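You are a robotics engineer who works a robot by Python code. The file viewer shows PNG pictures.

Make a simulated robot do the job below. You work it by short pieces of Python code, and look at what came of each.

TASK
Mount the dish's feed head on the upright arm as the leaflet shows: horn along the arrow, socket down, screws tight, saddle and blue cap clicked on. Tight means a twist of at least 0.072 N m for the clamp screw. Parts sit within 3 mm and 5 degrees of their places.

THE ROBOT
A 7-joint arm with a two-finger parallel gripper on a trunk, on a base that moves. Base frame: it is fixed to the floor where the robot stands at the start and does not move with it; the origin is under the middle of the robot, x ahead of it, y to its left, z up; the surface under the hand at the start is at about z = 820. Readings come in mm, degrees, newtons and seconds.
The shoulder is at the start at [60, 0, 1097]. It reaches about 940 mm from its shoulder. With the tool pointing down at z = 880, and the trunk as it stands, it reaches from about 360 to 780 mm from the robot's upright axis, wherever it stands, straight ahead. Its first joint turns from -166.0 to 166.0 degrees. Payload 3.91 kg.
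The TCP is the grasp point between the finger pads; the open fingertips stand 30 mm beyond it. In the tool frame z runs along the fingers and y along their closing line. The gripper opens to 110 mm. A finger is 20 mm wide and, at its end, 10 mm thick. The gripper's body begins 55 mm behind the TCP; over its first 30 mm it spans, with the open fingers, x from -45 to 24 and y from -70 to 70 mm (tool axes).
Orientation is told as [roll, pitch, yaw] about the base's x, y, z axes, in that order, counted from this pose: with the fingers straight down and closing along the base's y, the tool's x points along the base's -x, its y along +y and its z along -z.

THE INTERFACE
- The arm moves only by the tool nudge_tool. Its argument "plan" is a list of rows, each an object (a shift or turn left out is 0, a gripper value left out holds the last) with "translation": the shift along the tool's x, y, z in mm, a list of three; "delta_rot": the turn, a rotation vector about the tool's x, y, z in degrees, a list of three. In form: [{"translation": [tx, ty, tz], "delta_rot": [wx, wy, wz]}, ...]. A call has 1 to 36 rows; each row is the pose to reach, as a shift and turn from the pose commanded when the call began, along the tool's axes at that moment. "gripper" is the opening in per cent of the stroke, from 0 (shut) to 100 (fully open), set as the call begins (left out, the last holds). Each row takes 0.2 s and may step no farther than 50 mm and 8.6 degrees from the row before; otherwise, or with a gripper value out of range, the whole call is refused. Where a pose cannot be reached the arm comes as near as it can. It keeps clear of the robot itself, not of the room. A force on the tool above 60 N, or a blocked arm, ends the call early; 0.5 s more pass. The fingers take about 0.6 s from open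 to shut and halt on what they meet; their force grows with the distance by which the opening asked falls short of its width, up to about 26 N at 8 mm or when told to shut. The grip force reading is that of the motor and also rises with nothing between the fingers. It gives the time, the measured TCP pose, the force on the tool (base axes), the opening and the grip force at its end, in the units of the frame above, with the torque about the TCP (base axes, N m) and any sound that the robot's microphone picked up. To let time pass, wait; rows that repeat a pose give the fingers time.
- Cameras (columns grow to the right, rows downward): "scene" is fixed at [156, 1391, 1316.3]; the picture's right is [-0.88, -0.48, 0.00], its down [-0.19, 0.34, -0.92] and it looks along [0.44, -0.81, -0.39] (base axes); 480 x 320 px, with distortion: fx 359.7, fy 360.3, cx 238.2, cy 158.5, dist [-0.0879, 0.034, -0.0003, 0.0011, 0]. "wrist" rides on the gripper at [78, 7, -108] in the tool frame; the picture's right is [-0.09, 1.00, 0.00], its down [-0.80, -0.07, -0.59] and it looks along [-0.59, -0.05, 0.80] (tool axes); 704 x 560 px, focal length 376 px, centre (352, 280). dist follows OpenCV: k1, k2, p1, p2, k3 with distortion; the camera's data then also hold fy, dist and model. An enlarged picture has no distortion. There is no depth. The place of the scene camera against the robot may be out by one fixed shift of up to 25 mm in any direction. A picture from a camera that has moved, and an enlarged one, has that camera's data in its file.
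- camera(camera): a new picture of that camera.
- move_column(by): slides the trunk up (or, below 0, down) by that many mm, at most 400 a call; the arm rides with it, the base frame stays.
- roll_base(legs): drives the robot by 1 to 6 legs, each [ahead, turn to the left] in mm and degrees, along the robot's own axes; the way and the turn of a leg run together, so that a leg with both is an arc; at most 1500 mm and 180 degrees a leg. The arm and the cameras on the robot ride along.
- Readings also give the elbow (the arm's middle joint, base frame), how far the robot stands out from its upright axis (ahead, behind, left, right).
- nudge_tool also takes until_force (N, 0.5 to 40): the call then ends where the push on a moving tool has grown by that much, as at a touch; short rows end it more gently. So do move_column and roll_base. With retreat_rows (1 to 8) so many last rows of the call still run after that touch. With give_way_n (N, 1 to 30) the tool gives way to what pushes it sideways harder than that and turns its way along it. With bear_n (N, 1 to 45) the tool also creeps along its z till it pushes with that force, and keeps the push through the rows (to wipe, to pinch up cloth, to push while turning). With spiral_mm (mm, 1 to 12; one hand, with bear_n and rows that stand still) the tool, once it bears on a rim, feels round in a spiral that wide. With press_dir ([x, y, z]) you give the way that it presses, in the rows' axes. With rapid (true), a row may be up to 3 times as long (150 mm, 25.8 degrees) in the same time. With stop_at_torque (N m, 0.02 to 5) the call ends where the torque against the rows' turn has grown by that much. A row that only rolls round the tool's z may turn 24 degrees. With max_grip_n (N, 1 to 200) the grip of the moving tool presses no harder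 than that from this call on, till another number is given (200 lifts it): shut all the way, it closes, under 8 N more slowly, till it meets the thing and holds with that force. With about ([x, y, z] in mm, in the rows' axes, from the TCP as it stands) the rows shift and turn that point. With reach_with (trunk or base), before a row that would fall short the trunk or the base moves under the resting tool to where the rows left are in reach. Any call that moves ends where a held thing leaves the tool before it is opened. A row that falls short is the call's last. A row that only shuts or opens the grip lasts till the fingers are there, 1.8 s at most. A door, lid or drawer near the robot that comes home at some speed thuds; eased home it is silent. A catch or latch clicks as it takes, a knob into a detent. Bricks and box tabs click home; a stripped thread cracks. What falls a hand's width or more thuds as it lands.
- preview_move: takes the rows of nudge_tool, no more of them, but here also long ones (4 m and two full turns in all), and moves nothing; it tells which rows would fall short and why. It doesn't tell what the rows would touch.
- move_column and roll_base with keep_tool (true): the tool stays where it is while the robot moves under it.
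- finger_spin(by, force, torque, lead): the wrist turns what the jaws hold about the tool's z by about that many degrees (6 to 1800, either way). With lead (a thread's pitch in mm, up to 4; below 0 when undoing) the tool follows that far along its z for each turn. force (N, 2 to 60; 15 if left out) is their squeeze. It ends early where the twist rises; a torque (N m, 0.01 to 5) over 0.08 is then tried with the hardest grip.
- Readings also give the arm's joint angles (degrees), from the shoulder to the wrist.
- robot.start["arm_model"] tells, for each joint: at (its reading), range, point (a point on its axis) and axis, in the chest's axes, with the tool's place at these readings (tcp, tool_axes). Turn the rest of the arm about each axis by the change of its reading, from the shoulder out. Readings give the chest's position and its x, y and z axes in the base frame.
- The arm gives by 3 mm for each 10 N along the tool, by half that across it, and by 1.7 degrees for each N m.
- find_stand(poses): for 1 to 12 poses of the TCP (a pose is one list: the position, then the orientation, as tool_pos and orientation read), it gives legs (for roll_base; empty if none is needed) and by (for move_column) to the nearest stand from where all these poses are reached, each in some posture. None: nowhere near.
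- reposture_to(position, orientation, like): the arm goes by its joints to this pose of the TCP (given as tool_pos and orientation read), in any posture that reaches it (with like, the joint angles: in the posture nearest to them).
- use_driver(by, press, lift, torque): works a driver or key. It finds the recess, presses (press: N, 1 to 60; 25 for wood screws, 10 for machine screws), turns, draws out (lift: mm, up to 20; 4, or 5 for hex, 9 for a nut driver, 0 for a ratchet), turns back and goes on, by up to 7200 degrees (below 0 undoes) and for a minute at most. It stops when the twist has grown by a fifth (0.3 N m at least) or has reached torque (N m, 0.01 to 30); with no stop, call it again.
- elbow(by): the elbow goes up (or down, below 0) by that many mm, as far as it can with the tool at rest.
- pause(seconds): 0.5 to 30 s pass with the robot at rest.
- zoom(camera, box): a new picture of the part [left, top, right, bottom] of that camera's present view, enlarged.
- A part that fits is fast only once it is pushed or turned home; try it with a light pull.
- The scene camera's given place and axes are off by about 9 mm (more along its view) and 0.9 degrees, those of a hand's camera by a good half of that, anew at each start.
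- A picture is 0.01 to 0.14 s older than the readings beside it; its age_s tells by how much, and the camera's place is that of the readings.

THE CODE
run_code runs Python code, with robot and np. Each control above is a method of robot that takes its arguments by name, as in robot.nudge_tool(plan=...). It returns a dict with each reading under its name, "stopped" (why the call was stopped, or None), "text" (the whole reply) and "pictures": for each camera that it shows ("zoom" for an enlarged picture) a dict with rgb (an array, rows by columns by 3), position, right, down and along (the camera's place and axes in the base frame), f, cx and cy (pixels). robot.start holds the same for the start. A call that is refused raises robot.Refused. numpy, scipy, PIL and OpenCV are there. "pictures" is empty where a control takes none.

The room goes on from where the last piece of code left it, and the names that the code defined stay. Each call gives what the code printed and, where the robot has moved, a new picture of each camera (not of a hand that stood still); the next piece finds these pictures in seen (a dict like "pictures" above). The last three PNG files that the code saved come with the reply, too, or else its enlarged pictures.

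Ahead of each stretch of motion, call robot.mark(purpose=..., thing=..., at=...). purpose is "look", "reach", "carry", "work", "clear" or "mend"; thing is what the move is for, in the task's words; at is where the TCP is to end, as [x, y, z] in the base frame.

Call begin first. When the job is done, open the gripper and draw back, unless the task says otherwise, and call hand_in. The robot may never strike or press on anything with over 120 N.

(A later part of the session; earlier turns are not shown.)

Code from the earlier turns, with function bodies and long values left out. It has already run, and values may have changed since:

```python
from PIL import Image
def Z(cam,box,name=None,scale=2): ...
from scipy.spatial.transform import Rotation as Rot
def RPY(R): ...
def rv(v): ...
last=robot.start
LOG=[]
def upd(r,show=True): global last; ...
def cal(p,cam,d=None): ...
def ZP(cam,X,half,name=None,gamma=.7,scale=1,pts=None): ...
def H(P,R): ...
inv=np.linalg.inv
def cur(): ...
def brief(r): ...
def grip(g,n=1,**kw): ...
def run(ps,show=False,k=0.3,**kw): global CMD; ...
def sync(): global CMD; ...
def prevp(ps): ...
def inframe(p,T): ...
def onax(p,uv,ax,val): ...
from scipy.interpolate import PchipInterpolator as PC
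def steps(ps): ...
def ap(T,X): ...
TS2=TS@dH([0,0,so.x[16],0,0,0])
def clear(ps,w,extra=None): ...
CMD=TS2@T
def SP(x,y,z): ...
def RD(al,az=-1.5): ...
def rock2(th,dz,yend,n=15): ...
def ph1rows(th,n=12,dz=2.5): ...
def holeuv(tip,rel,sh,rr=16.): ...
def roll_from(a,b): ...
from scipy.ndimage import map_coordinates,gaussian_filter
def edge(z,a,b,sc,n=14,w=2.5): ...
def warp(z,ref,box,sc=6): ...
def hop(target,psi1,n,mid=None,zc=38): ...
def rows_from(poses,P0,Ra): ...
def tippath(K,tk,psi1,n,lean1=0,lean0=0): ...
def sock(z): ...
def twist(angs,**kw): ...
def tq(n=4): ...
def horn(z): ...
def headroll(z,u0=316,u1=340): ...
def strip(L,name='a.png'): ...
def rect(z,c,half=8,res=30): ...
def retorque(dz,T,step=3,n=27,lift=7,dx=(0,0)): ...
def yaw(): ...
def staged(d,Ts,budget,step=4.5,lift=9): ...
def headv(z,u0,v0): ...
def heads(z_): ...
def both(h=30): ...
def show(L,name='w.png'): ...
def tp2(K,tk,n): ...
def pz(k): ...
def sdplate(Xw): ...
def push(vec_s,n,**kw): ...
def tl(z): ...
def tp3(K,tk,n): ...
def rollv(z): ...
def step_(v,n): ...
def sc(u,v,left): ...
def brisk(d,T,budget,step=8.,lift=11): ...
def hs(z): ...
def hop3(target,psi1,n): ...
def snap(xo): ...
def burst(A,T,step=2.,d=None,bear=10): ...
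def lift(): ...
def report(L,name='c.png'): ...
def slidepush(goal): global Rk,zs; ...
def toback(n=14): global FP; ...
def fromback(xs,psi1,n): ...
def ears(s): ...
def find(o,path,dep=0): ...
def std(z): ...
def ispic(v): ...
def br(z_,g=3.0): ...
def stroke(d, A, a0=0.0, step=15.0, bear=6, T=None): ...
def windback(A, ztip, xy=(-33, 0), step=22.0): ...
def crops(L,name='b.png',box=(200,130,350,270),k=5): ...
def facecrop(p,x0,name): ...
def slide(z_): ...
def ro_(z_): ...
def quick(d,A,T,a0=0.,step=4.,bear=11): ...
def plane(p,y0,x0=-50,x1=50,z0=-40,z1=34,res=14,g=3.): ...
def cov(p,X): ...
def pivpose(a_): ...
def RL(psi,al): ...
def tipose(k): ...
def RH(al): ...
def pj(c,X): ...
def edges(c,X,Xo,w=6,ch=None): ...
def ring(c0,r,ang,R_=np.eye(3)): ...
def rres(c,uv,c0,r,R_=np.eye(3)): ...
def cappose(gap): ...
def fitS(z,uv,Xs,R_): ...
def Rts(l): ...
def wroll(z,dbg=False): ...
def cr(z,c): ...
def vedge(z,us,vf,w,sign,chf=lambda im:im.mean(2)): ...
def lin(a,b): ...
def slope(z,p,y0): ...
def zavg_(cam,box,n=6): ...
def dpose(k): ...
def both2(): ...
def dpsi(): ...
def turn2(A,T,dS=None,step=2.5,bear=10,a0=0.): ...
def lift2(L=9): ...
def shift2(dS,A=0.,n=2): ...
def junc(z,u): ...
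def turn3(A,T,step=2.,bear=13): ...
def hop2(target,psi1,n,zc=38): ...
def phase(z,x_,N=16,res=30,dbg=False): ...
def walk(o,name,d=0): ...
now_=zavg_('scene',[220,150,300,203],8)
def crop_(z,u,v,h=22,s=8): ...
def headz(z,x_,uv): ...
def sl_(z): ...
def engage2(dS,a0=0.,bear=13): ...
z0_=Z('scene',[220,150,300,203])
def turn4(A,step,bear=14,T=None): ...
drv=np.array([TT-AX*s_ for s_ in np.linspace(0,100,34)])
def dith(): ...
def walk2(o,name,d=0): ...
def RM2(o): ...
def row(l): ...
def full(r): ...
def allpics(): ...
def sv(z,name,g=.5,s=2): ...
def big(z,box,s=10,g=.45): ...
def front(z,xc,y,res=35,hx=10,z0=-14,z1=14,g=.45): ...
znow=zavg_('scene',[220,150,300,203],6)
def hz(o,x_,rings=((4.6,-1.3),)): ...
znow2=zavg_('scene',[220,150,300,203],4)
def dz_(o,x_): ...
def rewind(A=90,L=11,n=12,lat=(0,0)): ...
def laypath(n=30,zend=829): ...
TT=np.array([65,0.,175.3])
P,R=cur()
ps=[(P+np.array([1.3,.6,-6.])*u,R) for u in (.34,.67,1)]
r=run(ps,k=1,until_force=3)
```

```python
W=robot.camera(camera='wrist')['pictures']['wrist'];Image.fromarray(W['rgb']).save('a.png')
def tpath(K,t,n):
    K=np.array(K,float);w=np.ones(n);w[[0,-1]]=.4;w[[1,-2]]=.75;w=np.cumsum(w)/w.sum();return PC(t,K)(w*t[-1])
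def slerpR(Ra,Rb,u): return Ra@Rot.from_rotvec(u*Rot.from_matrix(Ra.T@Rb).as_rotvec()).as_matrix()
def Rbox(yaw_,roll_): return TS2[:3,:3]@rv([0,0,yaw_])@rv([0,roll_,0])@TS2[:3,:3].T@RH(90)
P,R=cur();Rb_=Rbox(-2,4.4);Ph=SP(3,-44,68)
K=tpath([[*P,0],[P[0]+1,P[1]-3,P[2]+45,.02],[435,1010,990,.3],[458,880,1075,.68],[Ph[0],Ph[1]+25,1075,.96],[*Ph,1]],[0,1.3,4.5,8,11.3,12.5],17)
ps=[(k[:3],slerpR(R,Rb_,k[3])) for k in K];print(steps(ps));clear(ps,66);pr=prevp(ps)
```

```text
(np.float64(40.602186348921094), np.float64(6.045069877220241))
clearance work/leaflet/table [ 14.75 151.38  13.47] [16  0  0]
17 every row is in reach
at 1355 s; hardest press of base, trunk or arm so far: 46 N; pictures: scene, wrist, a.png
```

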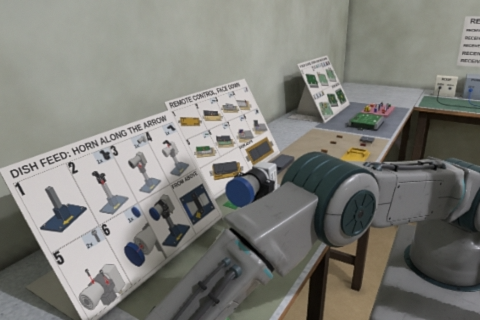

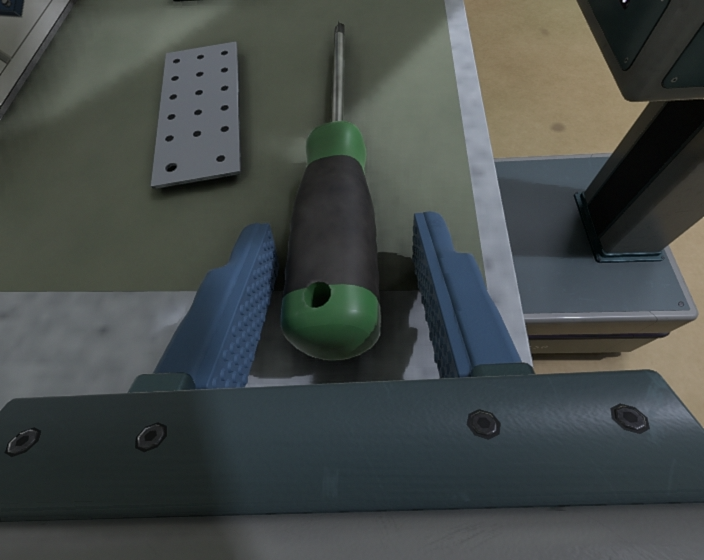

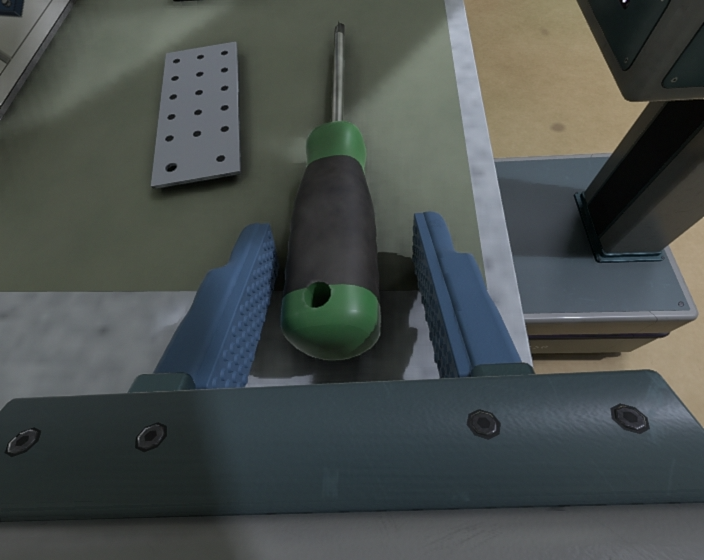

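```python
robot.mark(purpose='mend',thing='saddle',at=[float(x) for x in SP(-1,-44,8)])
r=run(ps,k=1,gripper=62);full(r)
zs=Z('scene',[220,150,300,203],'b.png',3);print(headroll(zs,306,350))
zw=ZP('wrist',SP(0,-25,10),170,'a.png',scale=2)
```

```text
t 1358.9 pos [ 477.17  726.85 1048.55] ori [ 4.49  0.04 84.67] F [0.0, -0.2, 0.0] T [0.04, 0.01, 0.02] w 68.4 g 0.0 stop None {'hardest press of base, trunk or arm so far': '46 N', 'stops so far': 4}
  q [-20.1, 6.0, -10.6, 108.5, 2.3, 70.0, -78.1] elbow [162.2, 683.5, 1364.7] chest z 988.0
    [] q [-20.   6. -11. 108.   2.  70. -78.] elbow [162.2, 683.5, 1364.7] chest [26.2, 669.2, 988.0]
roll 4.36  slide -7.21
at 1359 s; hardest press of base, trunk or arm so far: 46 N; pictures: scene, wrist, b.png, a.png
```

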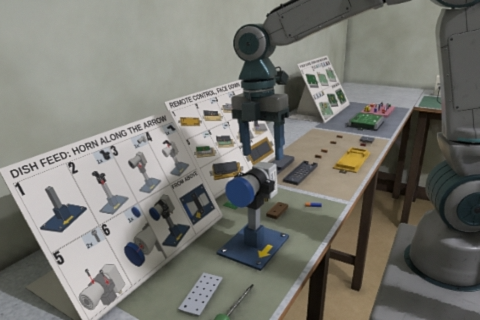

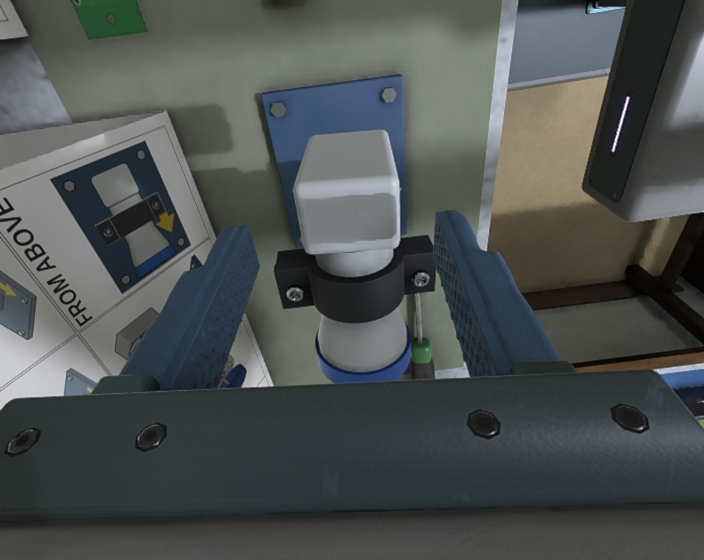

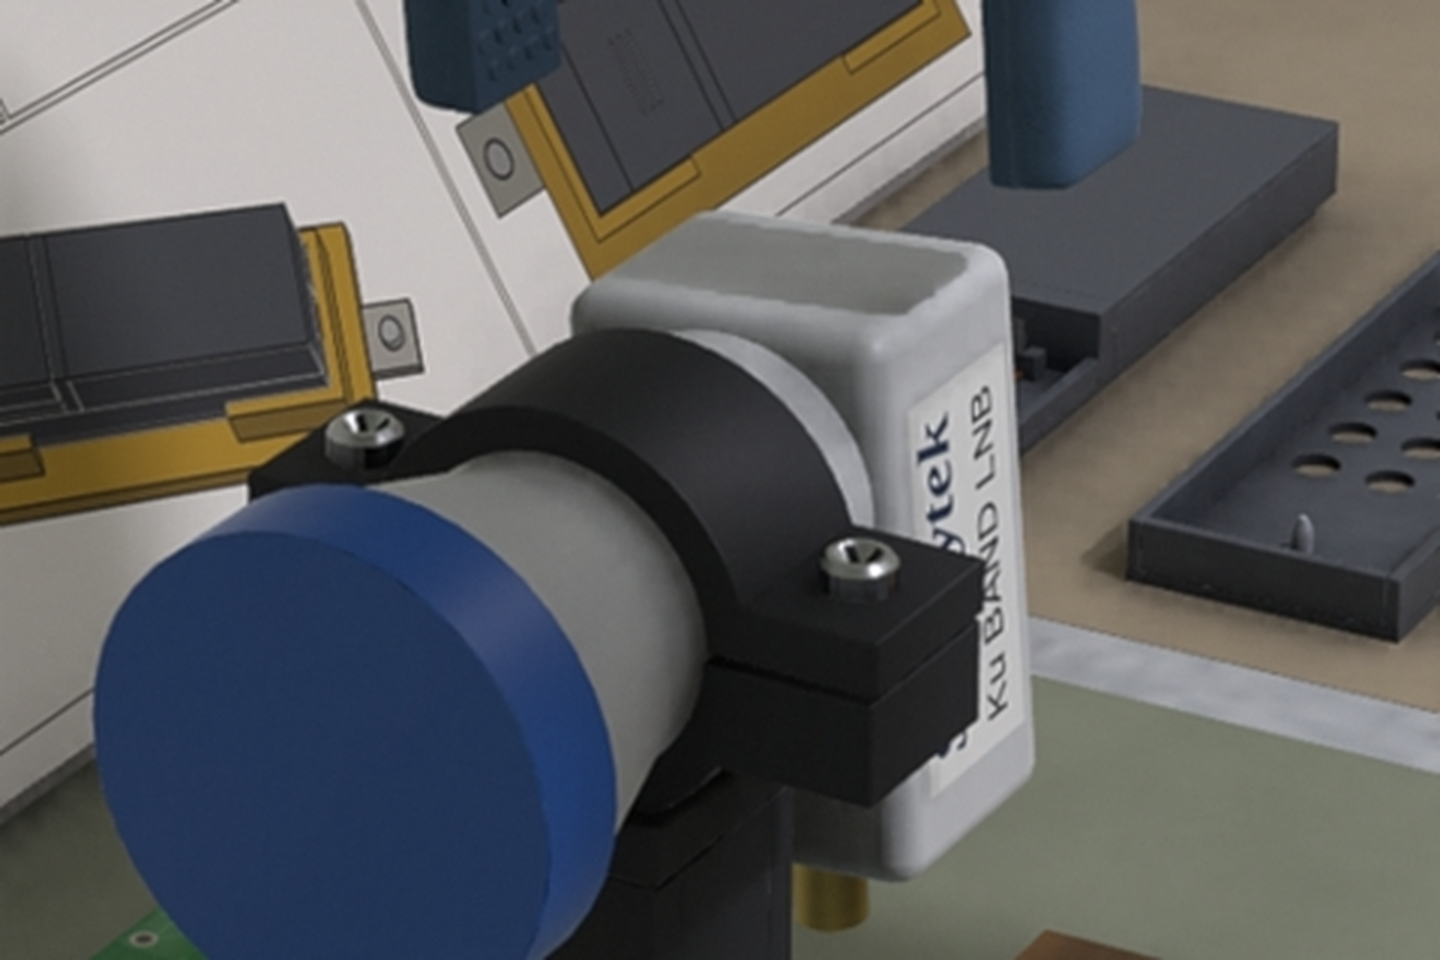

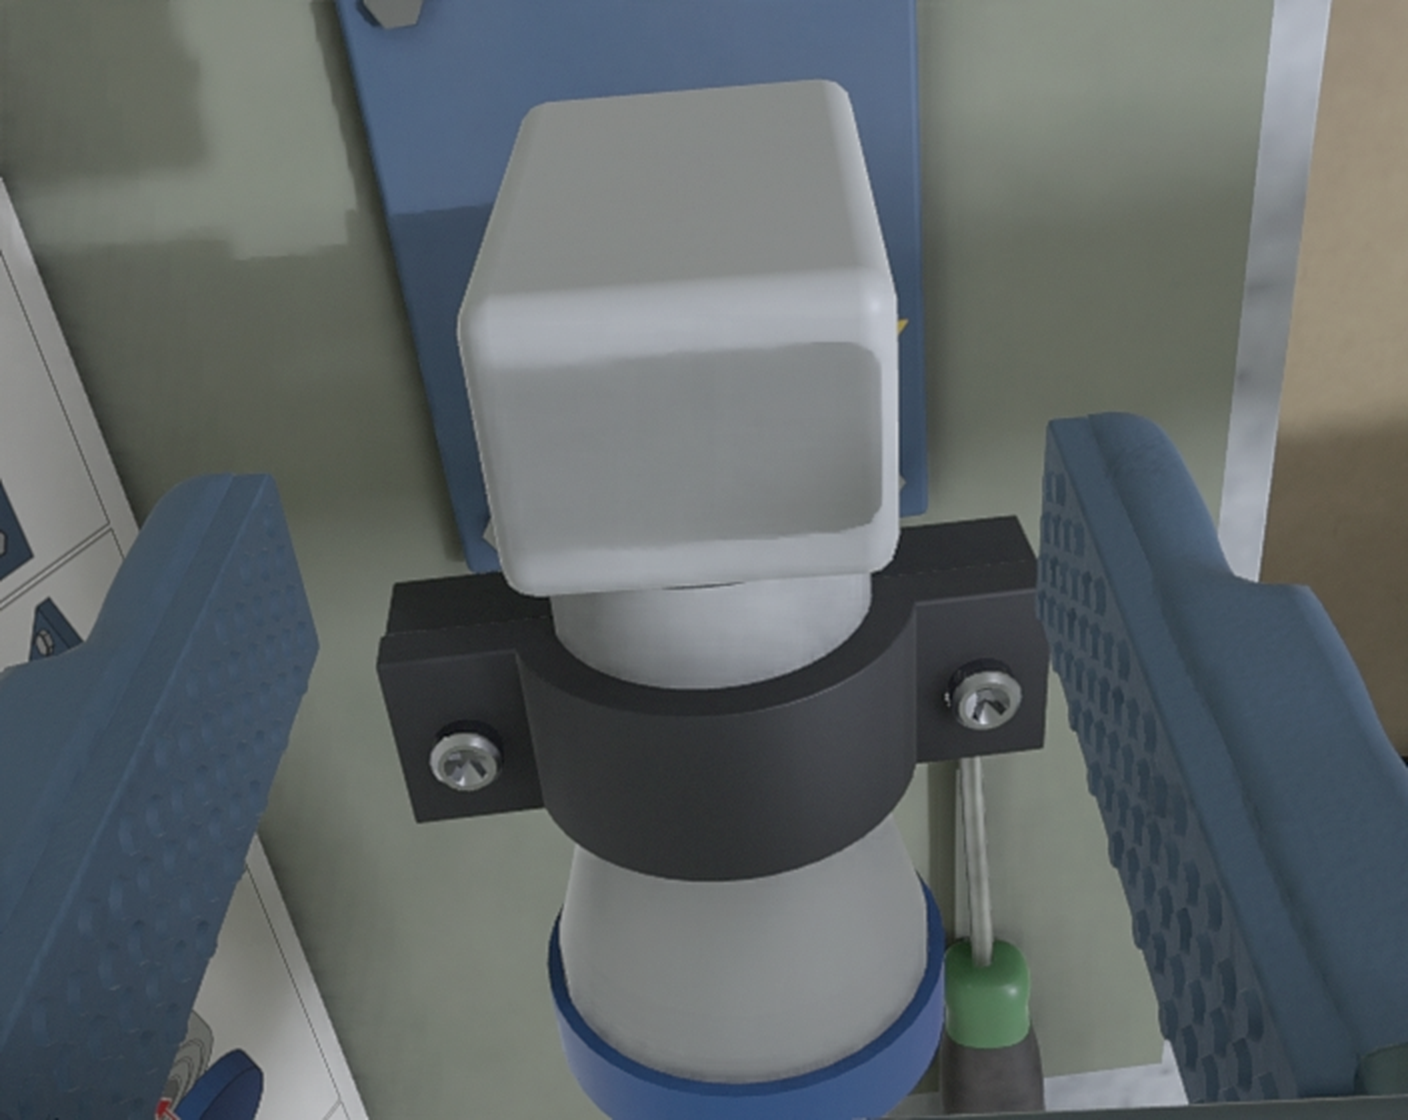

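```python
Tc=H(*cur());ct=inframe(cal(zw,'w'),Tc);cw=inframe(cal(zw,'w'),TS2)
print('screws',onax(cw,np.array([465,766])/2,2,11.9),onax(cw,np.array([987,706])/2,2,11.2))
zt_=ap(inv(Tc),SP(0,-58,20));print(zt_)
for nm,uv,zz in (('box L',(458,330),zt_[2]),('box R',(897,300),zt_[2]),('box Lf',(503,570),zt_[2]),('box Rf',(899,545),zt_[2]),('fing L',(273,476),30),('fing R',(1048,422),30),('fing Lb',(319,647),30),('fing Rb',(1035,600),30)):
    print(nm,onax(ct,np.array(uv)/2,2,zz))
for nm,uv in (('bot L',(522,125)),('bot R',(850,100))): print(nm,onax(ct,np.array(uv)/2,0,zt_[0]))
```

```text
screws [33.2  -0.99 11.9 ] [-32.97   1.27  11.2 ]
[11.99  1.58 50.17]
box L [ 13.68 -19.83  50.17]
box R [13.49 23.65 50.17]
box Lf [-14.43 -19.7   50.17]
box Rf [-14.5   23.77  50.17]
fing L [  9.46 -34.95  30.  ]
fing R [ 9.57 35.09 30.  ]
fing Lb [ -9.56 -35.04  30.  ]
fing Rb [-9.29 34.87 30.  ]
bot L [ 11.99 -20.88 123.23]
bot R [ 11.99  24.12 122.74]
at 1359 s; hardest press of base, trunk or arm so far: 46 N; pictures: none, as the robot has not moved
```

```python
P,R=cur();ps=[(P+R@np.array([-.3,1.8,0])*min(1,u*2)+R@np.array([0,0,62.])*u,R) for u in (.15,.45,.75,.93,1)]
r=run(ps,k=1,gripper=52);full(r)
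zw=ZP('wrist',SP(0,-35,10),230,'a.png',scale=2)
zs=Z('scene',[220,150,300,203],'b.png',3)
print(ap(inv(Tc),cur()[0]))
```

```text
t 1360.2 pos [469.82 728.51 985.9 ] ori [ 4.45 -0.   84.62] F [-0.2, 0.7, -0.6] T [0.01, -0.03, -0.02] w 57.3 g 0.0 stop None {'hardest press of base, trunk or arm so far': '46 N', 'stops so far': 4}
  q [-19.7, 8.8, -10.1, 116.0, 3.0, 59.8, -78.6] elbow [181.7, 689.9, 1355.6] chest z 988.0
    [] q [-20.   9. -10. 116.   3.  60. -79.] elbow [181.7, 689.9, 1355.6] chest [26.3, 669.3, 988.0]
[-1.01  2.55 63.04]
at 1360 s; hardest press of base, trunk or arm so far: 46 N; pictures: scene, wrist, a.png, b.png
```

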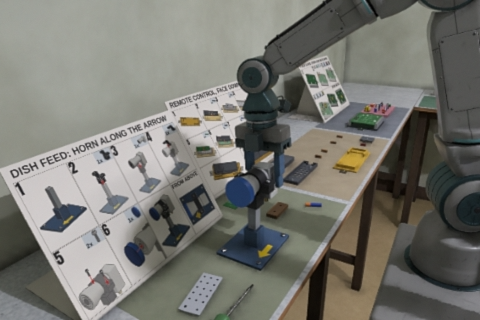

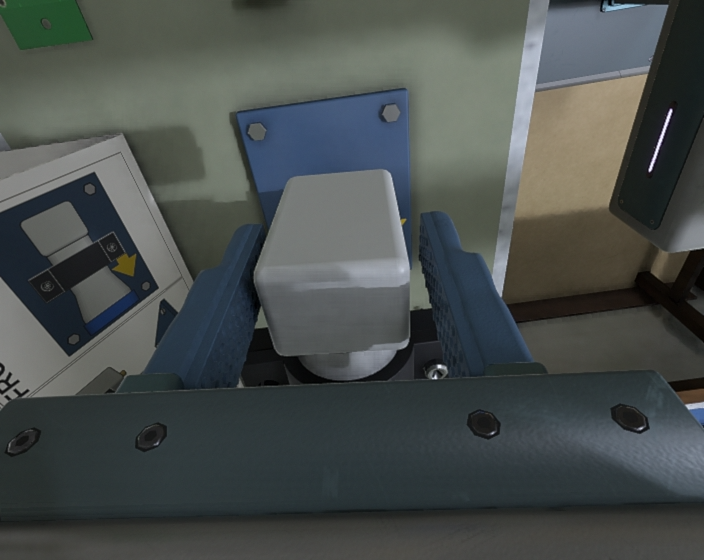

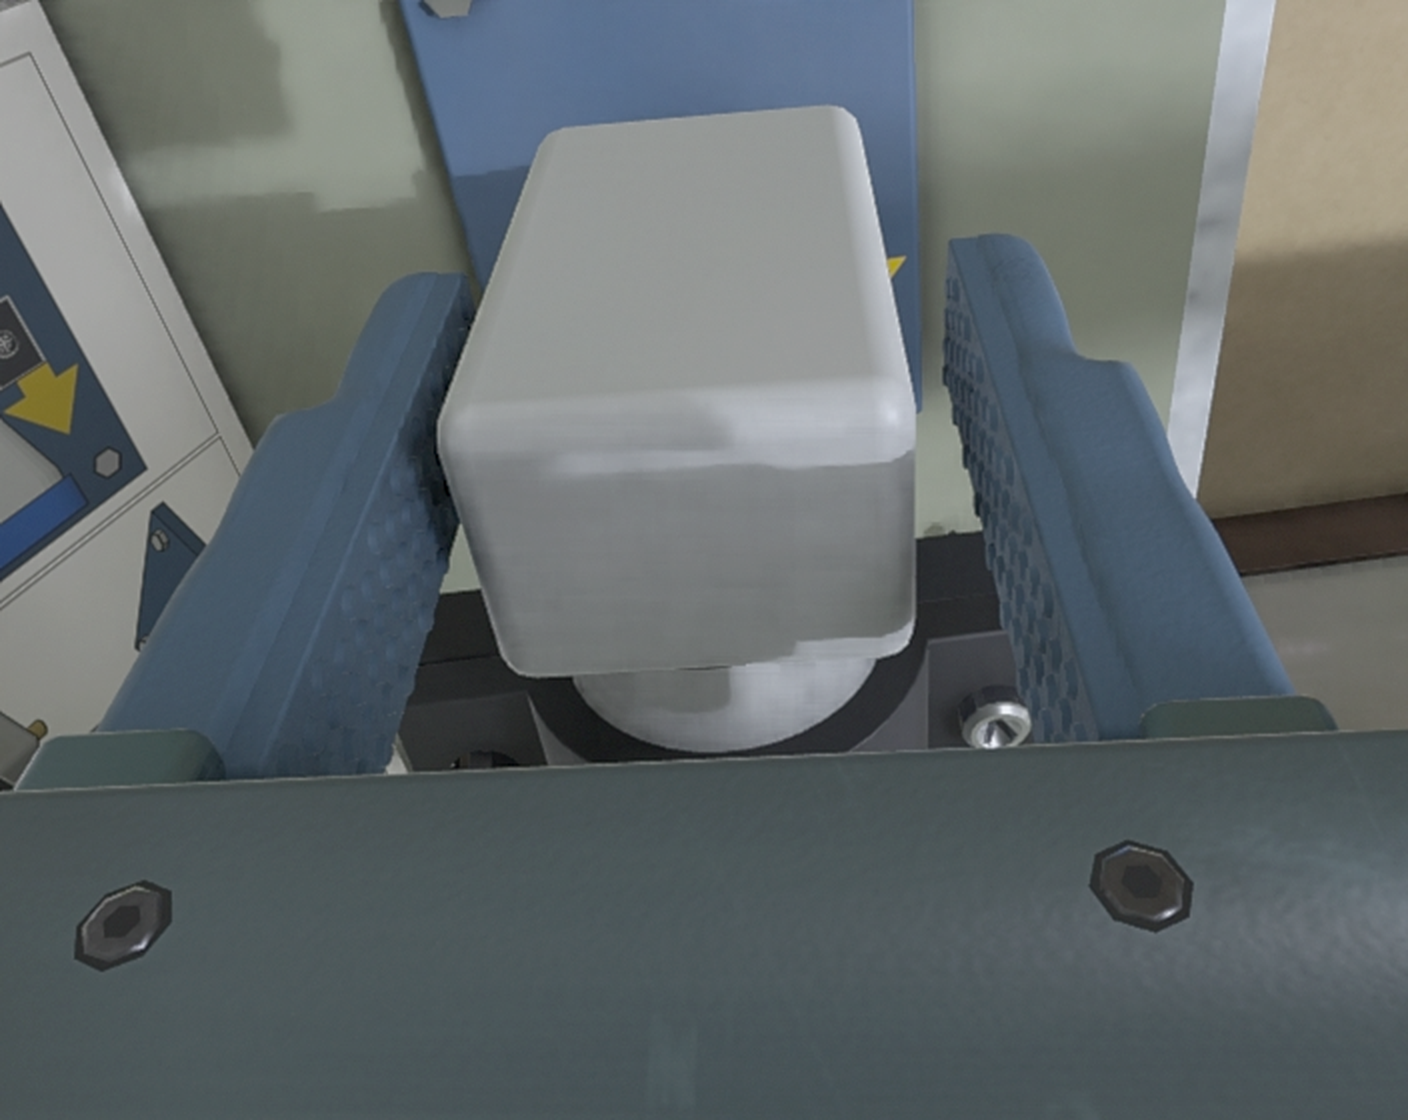

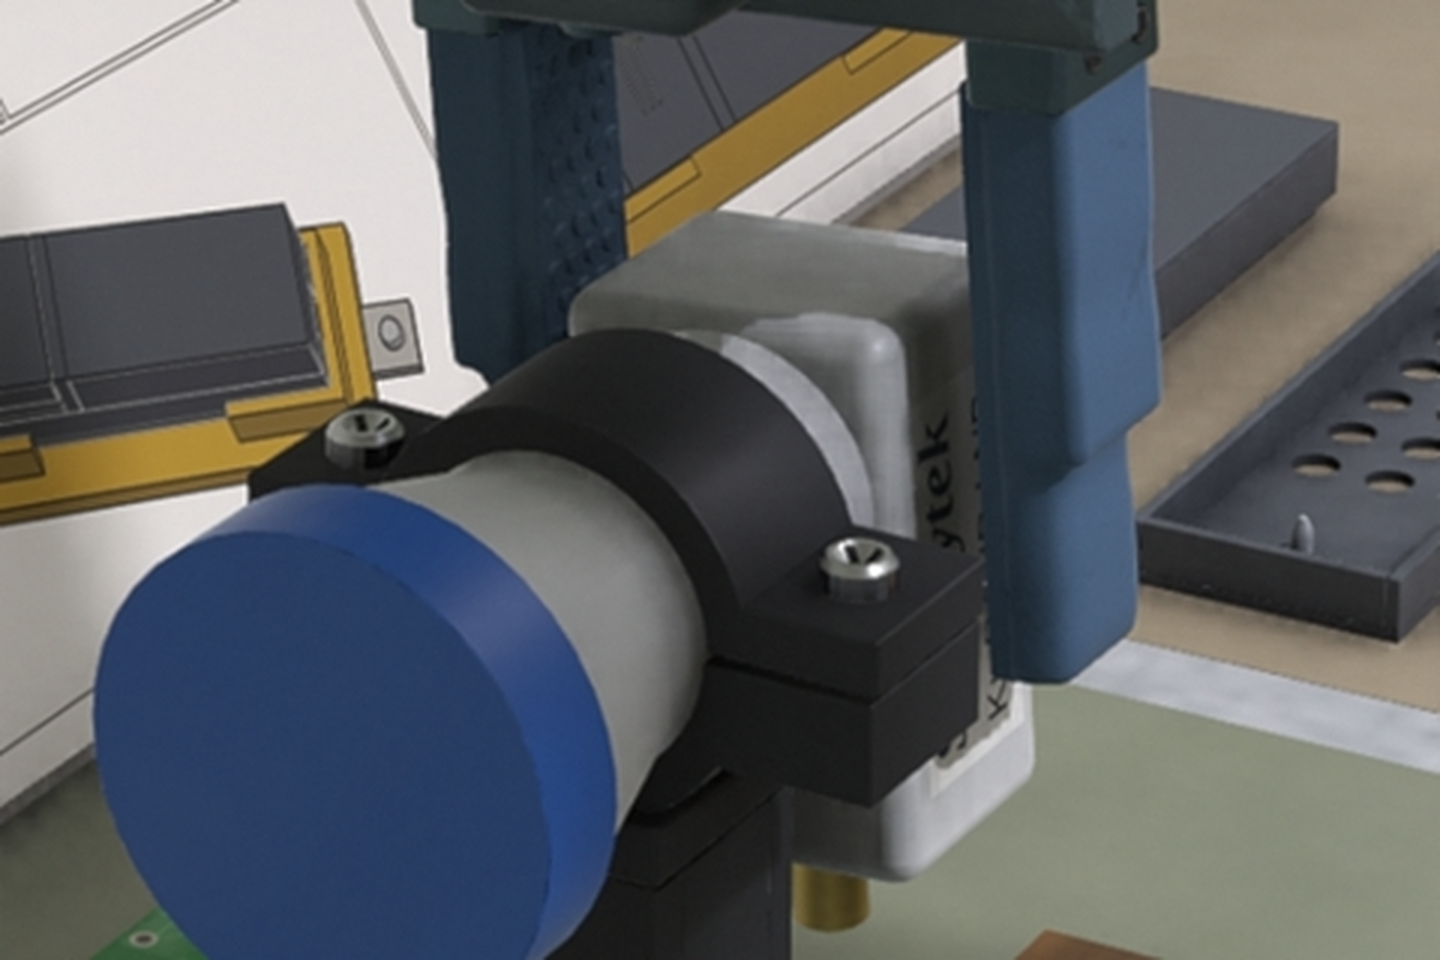

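```python
P,R=cur()
def aboutS(P,R,dyaw,d):
    Rz=rv([0,0,dyaw]);O=TS2[:3,3];return (O+Rz@(P-O)+TS2[:3,:3]@np.array(d,float),Rz@R)
r=run([aboutS(P,R,0,[.6,0,0])]*3,k=1,gripper=0);full(r)
P,R=cur();TB0=H(P,R)
r=run([aboutS(P,R,2.0*min(1,u*3),[0,0,14*u]) for u in np.linspace(0,1,7)[1:]],k=1,until_force=14);full(r)
print(ap(inv(TS2),cur()[0]))
zs=Z('scene',[220,150,310,210],'b.png',3)
```

```text
t 1361.2 pos [471.47 728.83 985.79] ori [ 4.42 -0.07 84.7 ] F [-1.1, -0.2, 0.2] T [-0.17, 0.02, 0.0] w 43.8 g 26.2 stop None {'mean force': [-0.09, -0.18, -0.02], 'hardest press of base, trunk or arm so far': '46 N', 'stops so far': 4}
  q [-19.7, 8.8, -10.1, 116.0, 3.1, 59.5, -78.8] elbow [181.7, 689.9, 1355.6] chest z 988.0
    [] q [-20.   9. -10. 116.   3.  60. -79.] elbow [181.7, 689.9, 1355.6] chest [26.3, 669.2, 988.0]
t 1362.8 pos [473.24 728.98 998.82] ori [ 4.66 -0.15 86.82] F [-0.1, -0.2, -2.1] T [-0.07, 0.04, -0.03] w 43.8 g 26.1 stop None {'heard': 'pop', 'hardest press of base, trunk or arm so far': '46 N', 'stops so far': 4}
  q [-19.4, 8.3, -9.8, 114.3, 2.8, 62.0, -80.6] elbow [175.2, 688.8, 1359.2] chest z 988.0
    ['heard: pop'] q [-19.   8. -10. 114.   3.  62. -81.] elbow [175.2, 688.8, 1359.2] chest [26.4, 669.3, 988.0]
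[  1.88 -44.28  20.15]
at 1363 s; hardest press of base, trunk or arm so far: 46 N; pictures: scene, wrist, b.png
```

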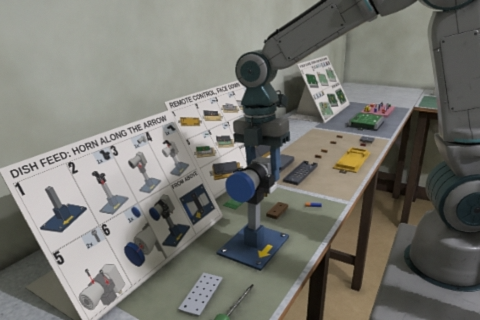

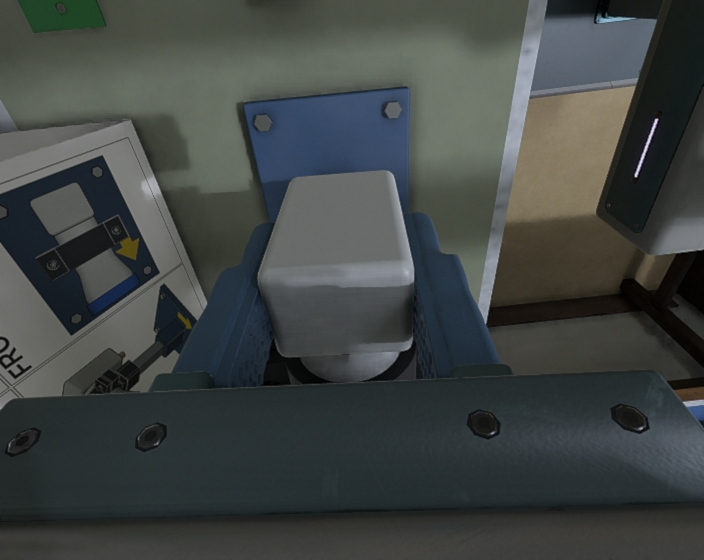

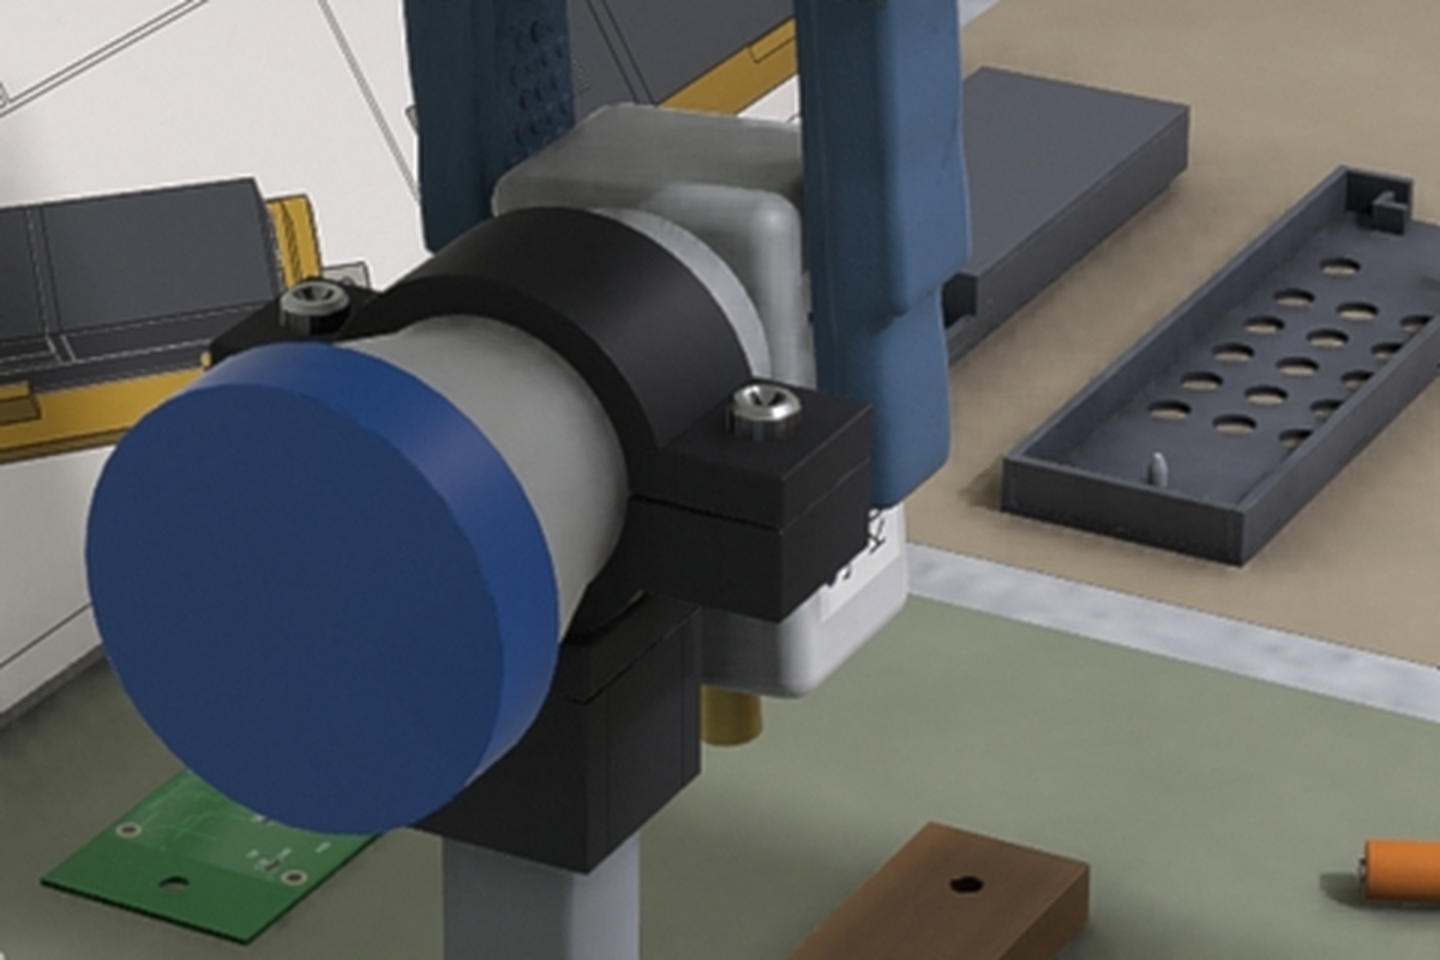

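```python
P,R=cur()
robot.mark(purpose='work',thing='saddle',at=[float(x) for x in P-[0,0,14]])
r=run([aboutS(P,R,0,[-.8*min(1,u*3),0,-16.5*u]) for u in np.linspace(0,1,10)[1:]],k=1,until_force=12);full(r)
print(ap(inv(TS2),cur()[0]))
zs=Z('scene',[220,150,300,203],'b.png',3);print(dz_(zs,-33),dz_(zs,33))
```

```text
t 1364.8 pos [471.55 728.41 986.73] ori [ 4.24 -0.25 86.75] F [0.1, -0.6, 8.0] T [0.08, 0.02, -0.03] w 43.8 g 25.7 stop None {'heard': 'snap', 'hardest press of base, trunk or arm so far': '46 N', 'stops so far': 4}
  q [-19.2, 9.1, -9.7, 115.7, 3.1, 59.6, -80.8] elbow [179.3, 691.0, 1356.3] chest z 988.2
    ['heard: snap'] q [-19.   9. -10. 116.   3.  60. -81.] elbow [179.3, 691.0, 1356.3] chest [25.8, 669.1, 988.2]
[  0.23 -44.95   8.06]
-0.2619047619047622 0.27714285714285736
at 1365 s; hardest press of base, trunk or arm so far: 46 N; pictures: scene, wrist, b.png
```

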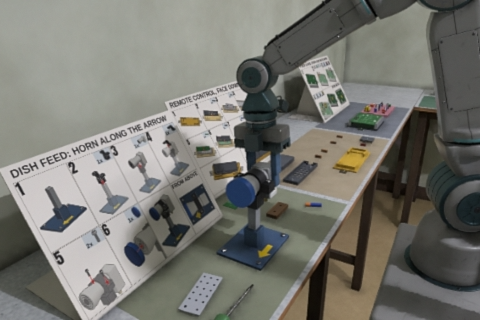

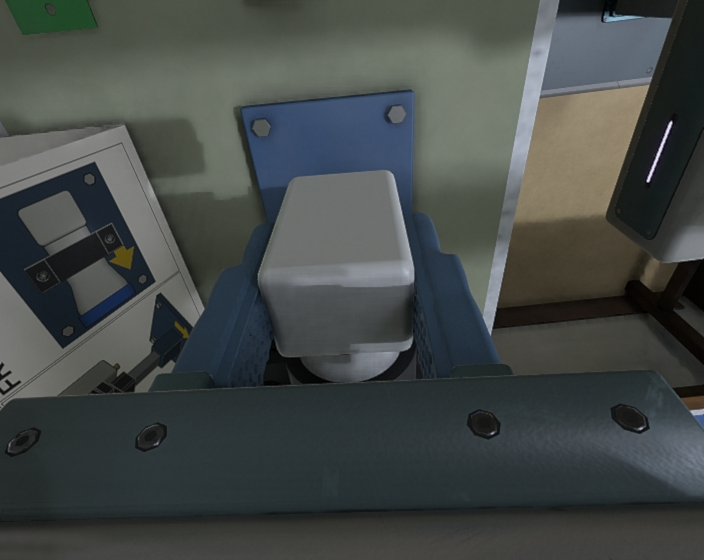

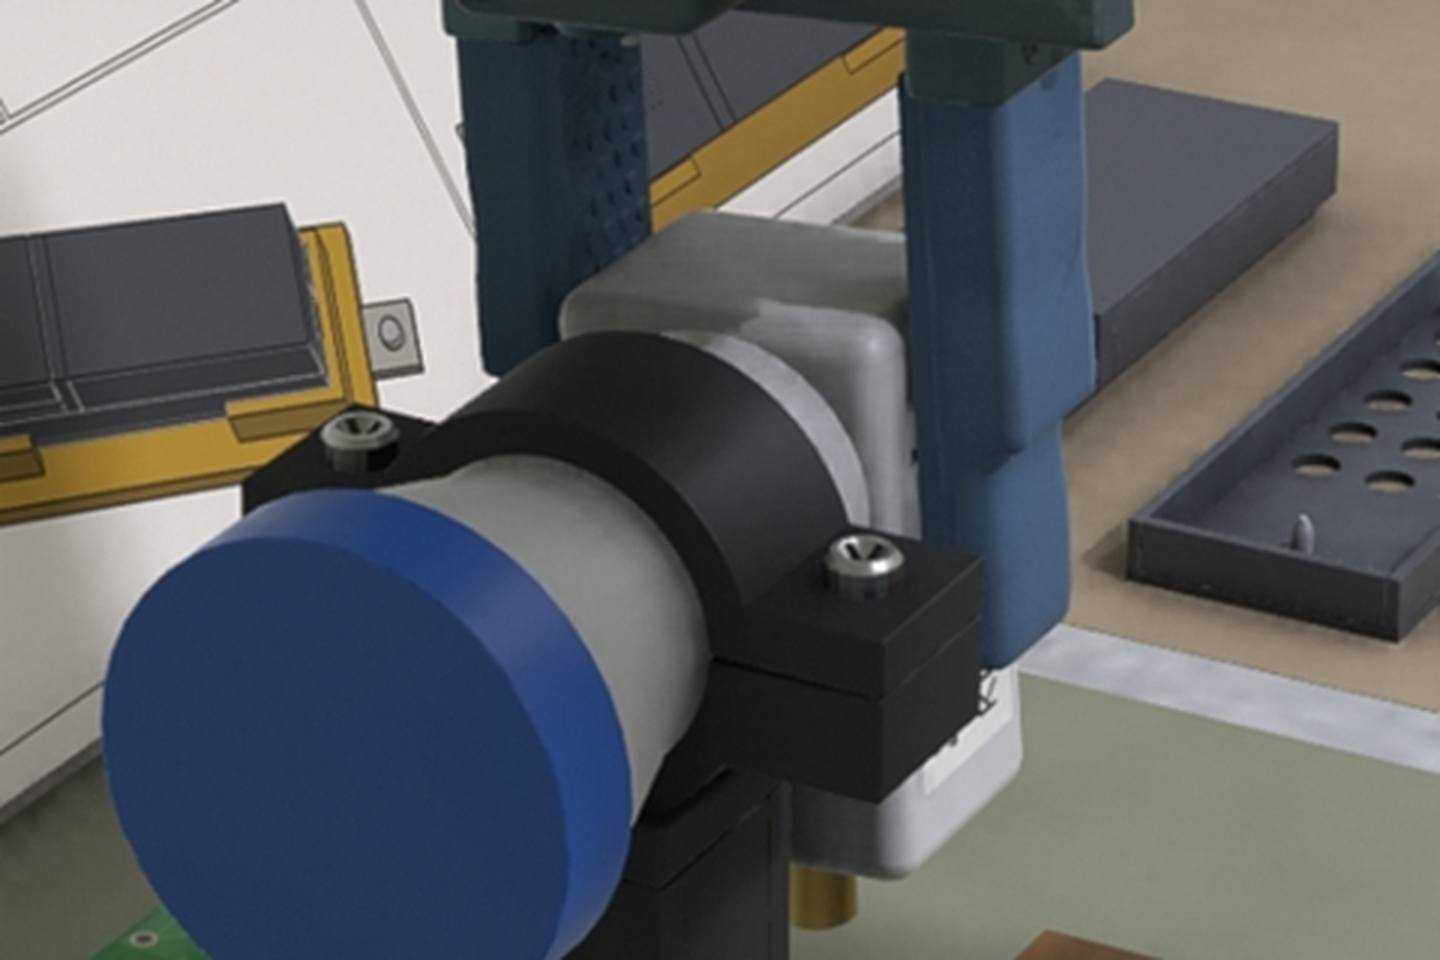

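```python
def capu(z):
    im=gaussian_filter(np.array(z['rgb'],float)[...,0],.5);o=[]
    for v in range(228,250):
        us=np.arange(15,48,.1);pr=map_coordinates(im,[np.full_like(us,v),us],order=3);o.append(us[(-np.gradient(pr)).argmax()])
    return np.mean(o)
c188=capu(znow);print([(round(capu(o),2),sl_(o)) for o in (now_,z0_,znow,znow2)])
def capsl(z): return -3.2-(capu(z)-c188)/1.65
print('slide by cap',capsl(zs))
Rk=cur()[1].T@TS2[:3,:3]
r=step_([0,0,4.6],2);brief(r)
z=Z('scene',[220,150,300,203]);print(dz_(z,-33),dz_(z,33),capsl(z))
```

```text
[(np.float64(28.75), -1.55), (np.float64(29.35), -2.15), (np.float64(31.4), -3.23), (np.float64(32.25), -3.72)]
slide by cap -4.09807162534435
t 1365.5 pos [471.55 728.43 986.8 ] ori [ 4.3  -0.15 86.73] F [-0.4, -1.1, -2.6] T [0.13, -0.13, -0.02] w 43.8 g 26.3 stop None {'hardest press of base, trunk or arm so far': '46 N', 'stops so far': 4}
-0.2565079365079368 0.2663492063492066 -4.12011019283746
at 1366 s; hardest press of base, trunk or arm so far: 46 N; pictures: scene, wrist, 3038_zoom.png
```

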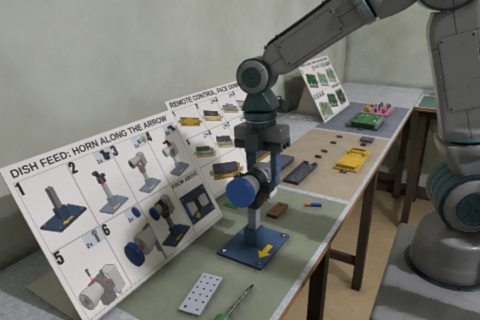

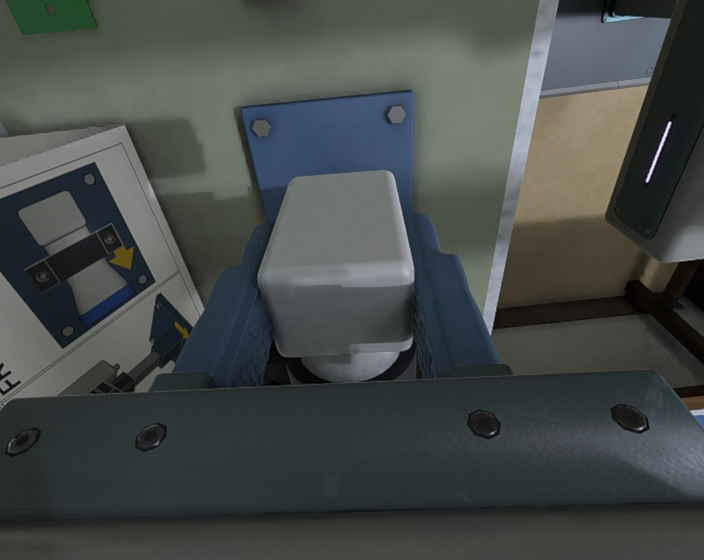

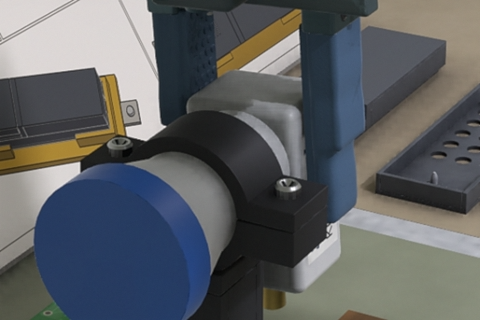

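```python
r=step_([0,0,1.7],1);brief(r)
if r['force'][2]<-4.5 and not r.get('heard'):
    robot.mark(purpose='work',thing='feed head',at=[float(x) for x in SP(0,-40,8)])
    v1=Rk@np.array([0,0,-2.5])
    r=upd(robot.nudge_tool(plan=[dict(translation=(v1+Rk@np.array([0,y_,0])).tolist()) for y_ in (.5,2,3.5)]),False);brief(r)
z=Z('scene',[220,150,300,203],'b.png',3);print(dz_(z,-33),dz_(z,33),capsl(z))
```

```text
t 1365.9 pos [471.54 728.49 986.77] ori [ 4.36 -0.13 86.73] F [-0.4, -0.4, -5.3] T [-0.09, -0.09, 0.01] w 43.8 g 25.9 stop None {'hardest press of base, trunk or arm so far': '46 N', 'stops so far': 4}
t 1366.8 pos [471.51 728.58 986.74] ori [ 4.33 -0.18 86.72] F [-1.0, -5.4, 1.8] T [0.1, 0.03, 0.09] w 43.8 g 25.7 stop None {'hardest press of base, trunk or arm so far': '46 N', 'stops so far': 4}
-0.25142857142857167 0.2720634920634923 -4.037465564738293
at 1367 s; hardest press of base, trunk or arm so far: 46 N; pictures: scene, wrist, b.png
```

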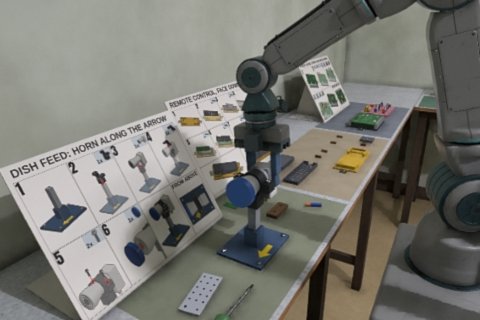

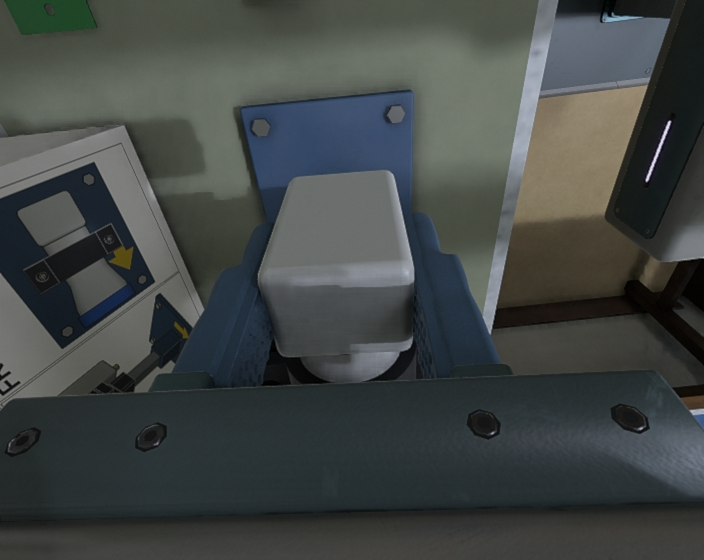

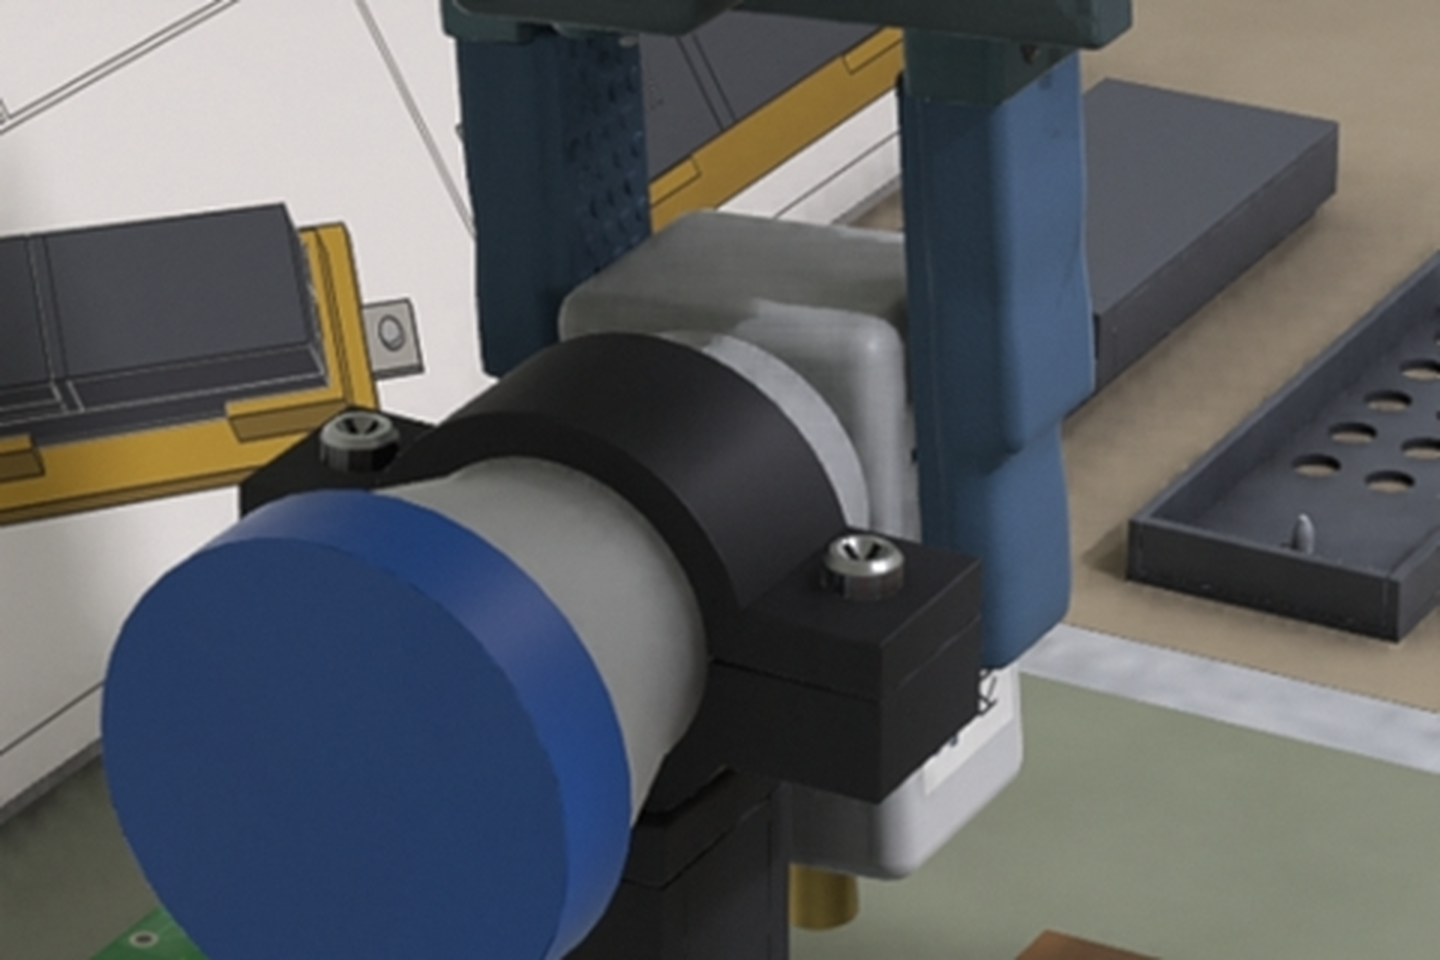

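```python
y00=ap(inv(TS2),np.array(last['tool_pos']))[1]+4.04
for i in range(7):
    sl=ap(inv(TS2),np.array(last['tool_pos']))[1]-y00
    if sl>.2 or last['force'][1]<-30 or last.get('heard'): break
    r=step_([0,min(3.5,max(1.2,1.0-sl)),0],2);print(r['t'],r['force'],r['ft_torque'],r.get('heard'),'slide by hand %.2f'%(ap(inv(TS2),np.array(r['tool_pos']))[1]-y00),r['orientation'])
z=Z('scene',[220,150,300,203],'b.png',3);print(dz_(z,-33),dz_(z,33),capsl(z))
```

```text
1367.4 [-2.4, -13.1, -1.0] [0.14, -0.03, 0.15] None slide by hand -3.73 [4.3, -0.1, 86.8]
1368.0 [-3.2, -21.5, -0.1] [0.02, -0.02, 0.12] None slide by hand -1.90 [4.3, 0.0, 86.8]
1368.6 [-2.1, -26.7, -0.7] [-0.11, -0.01, 0.17] None slide by hand -2.68 [4.3, 0.0, 86.6]
1369.2 [-1.2, -32.6, -1.5] [-0.04, -0.02, 0.23] None slide by hand -1.87 [4.3, 0.1, 86.5]
-0.2634920634920637 0.27333333333333354 -2.279889807162538
at 1369 s; hardest press of base, trunk or arm so far: 46 N; pictures: scene, wrist, b.png
```

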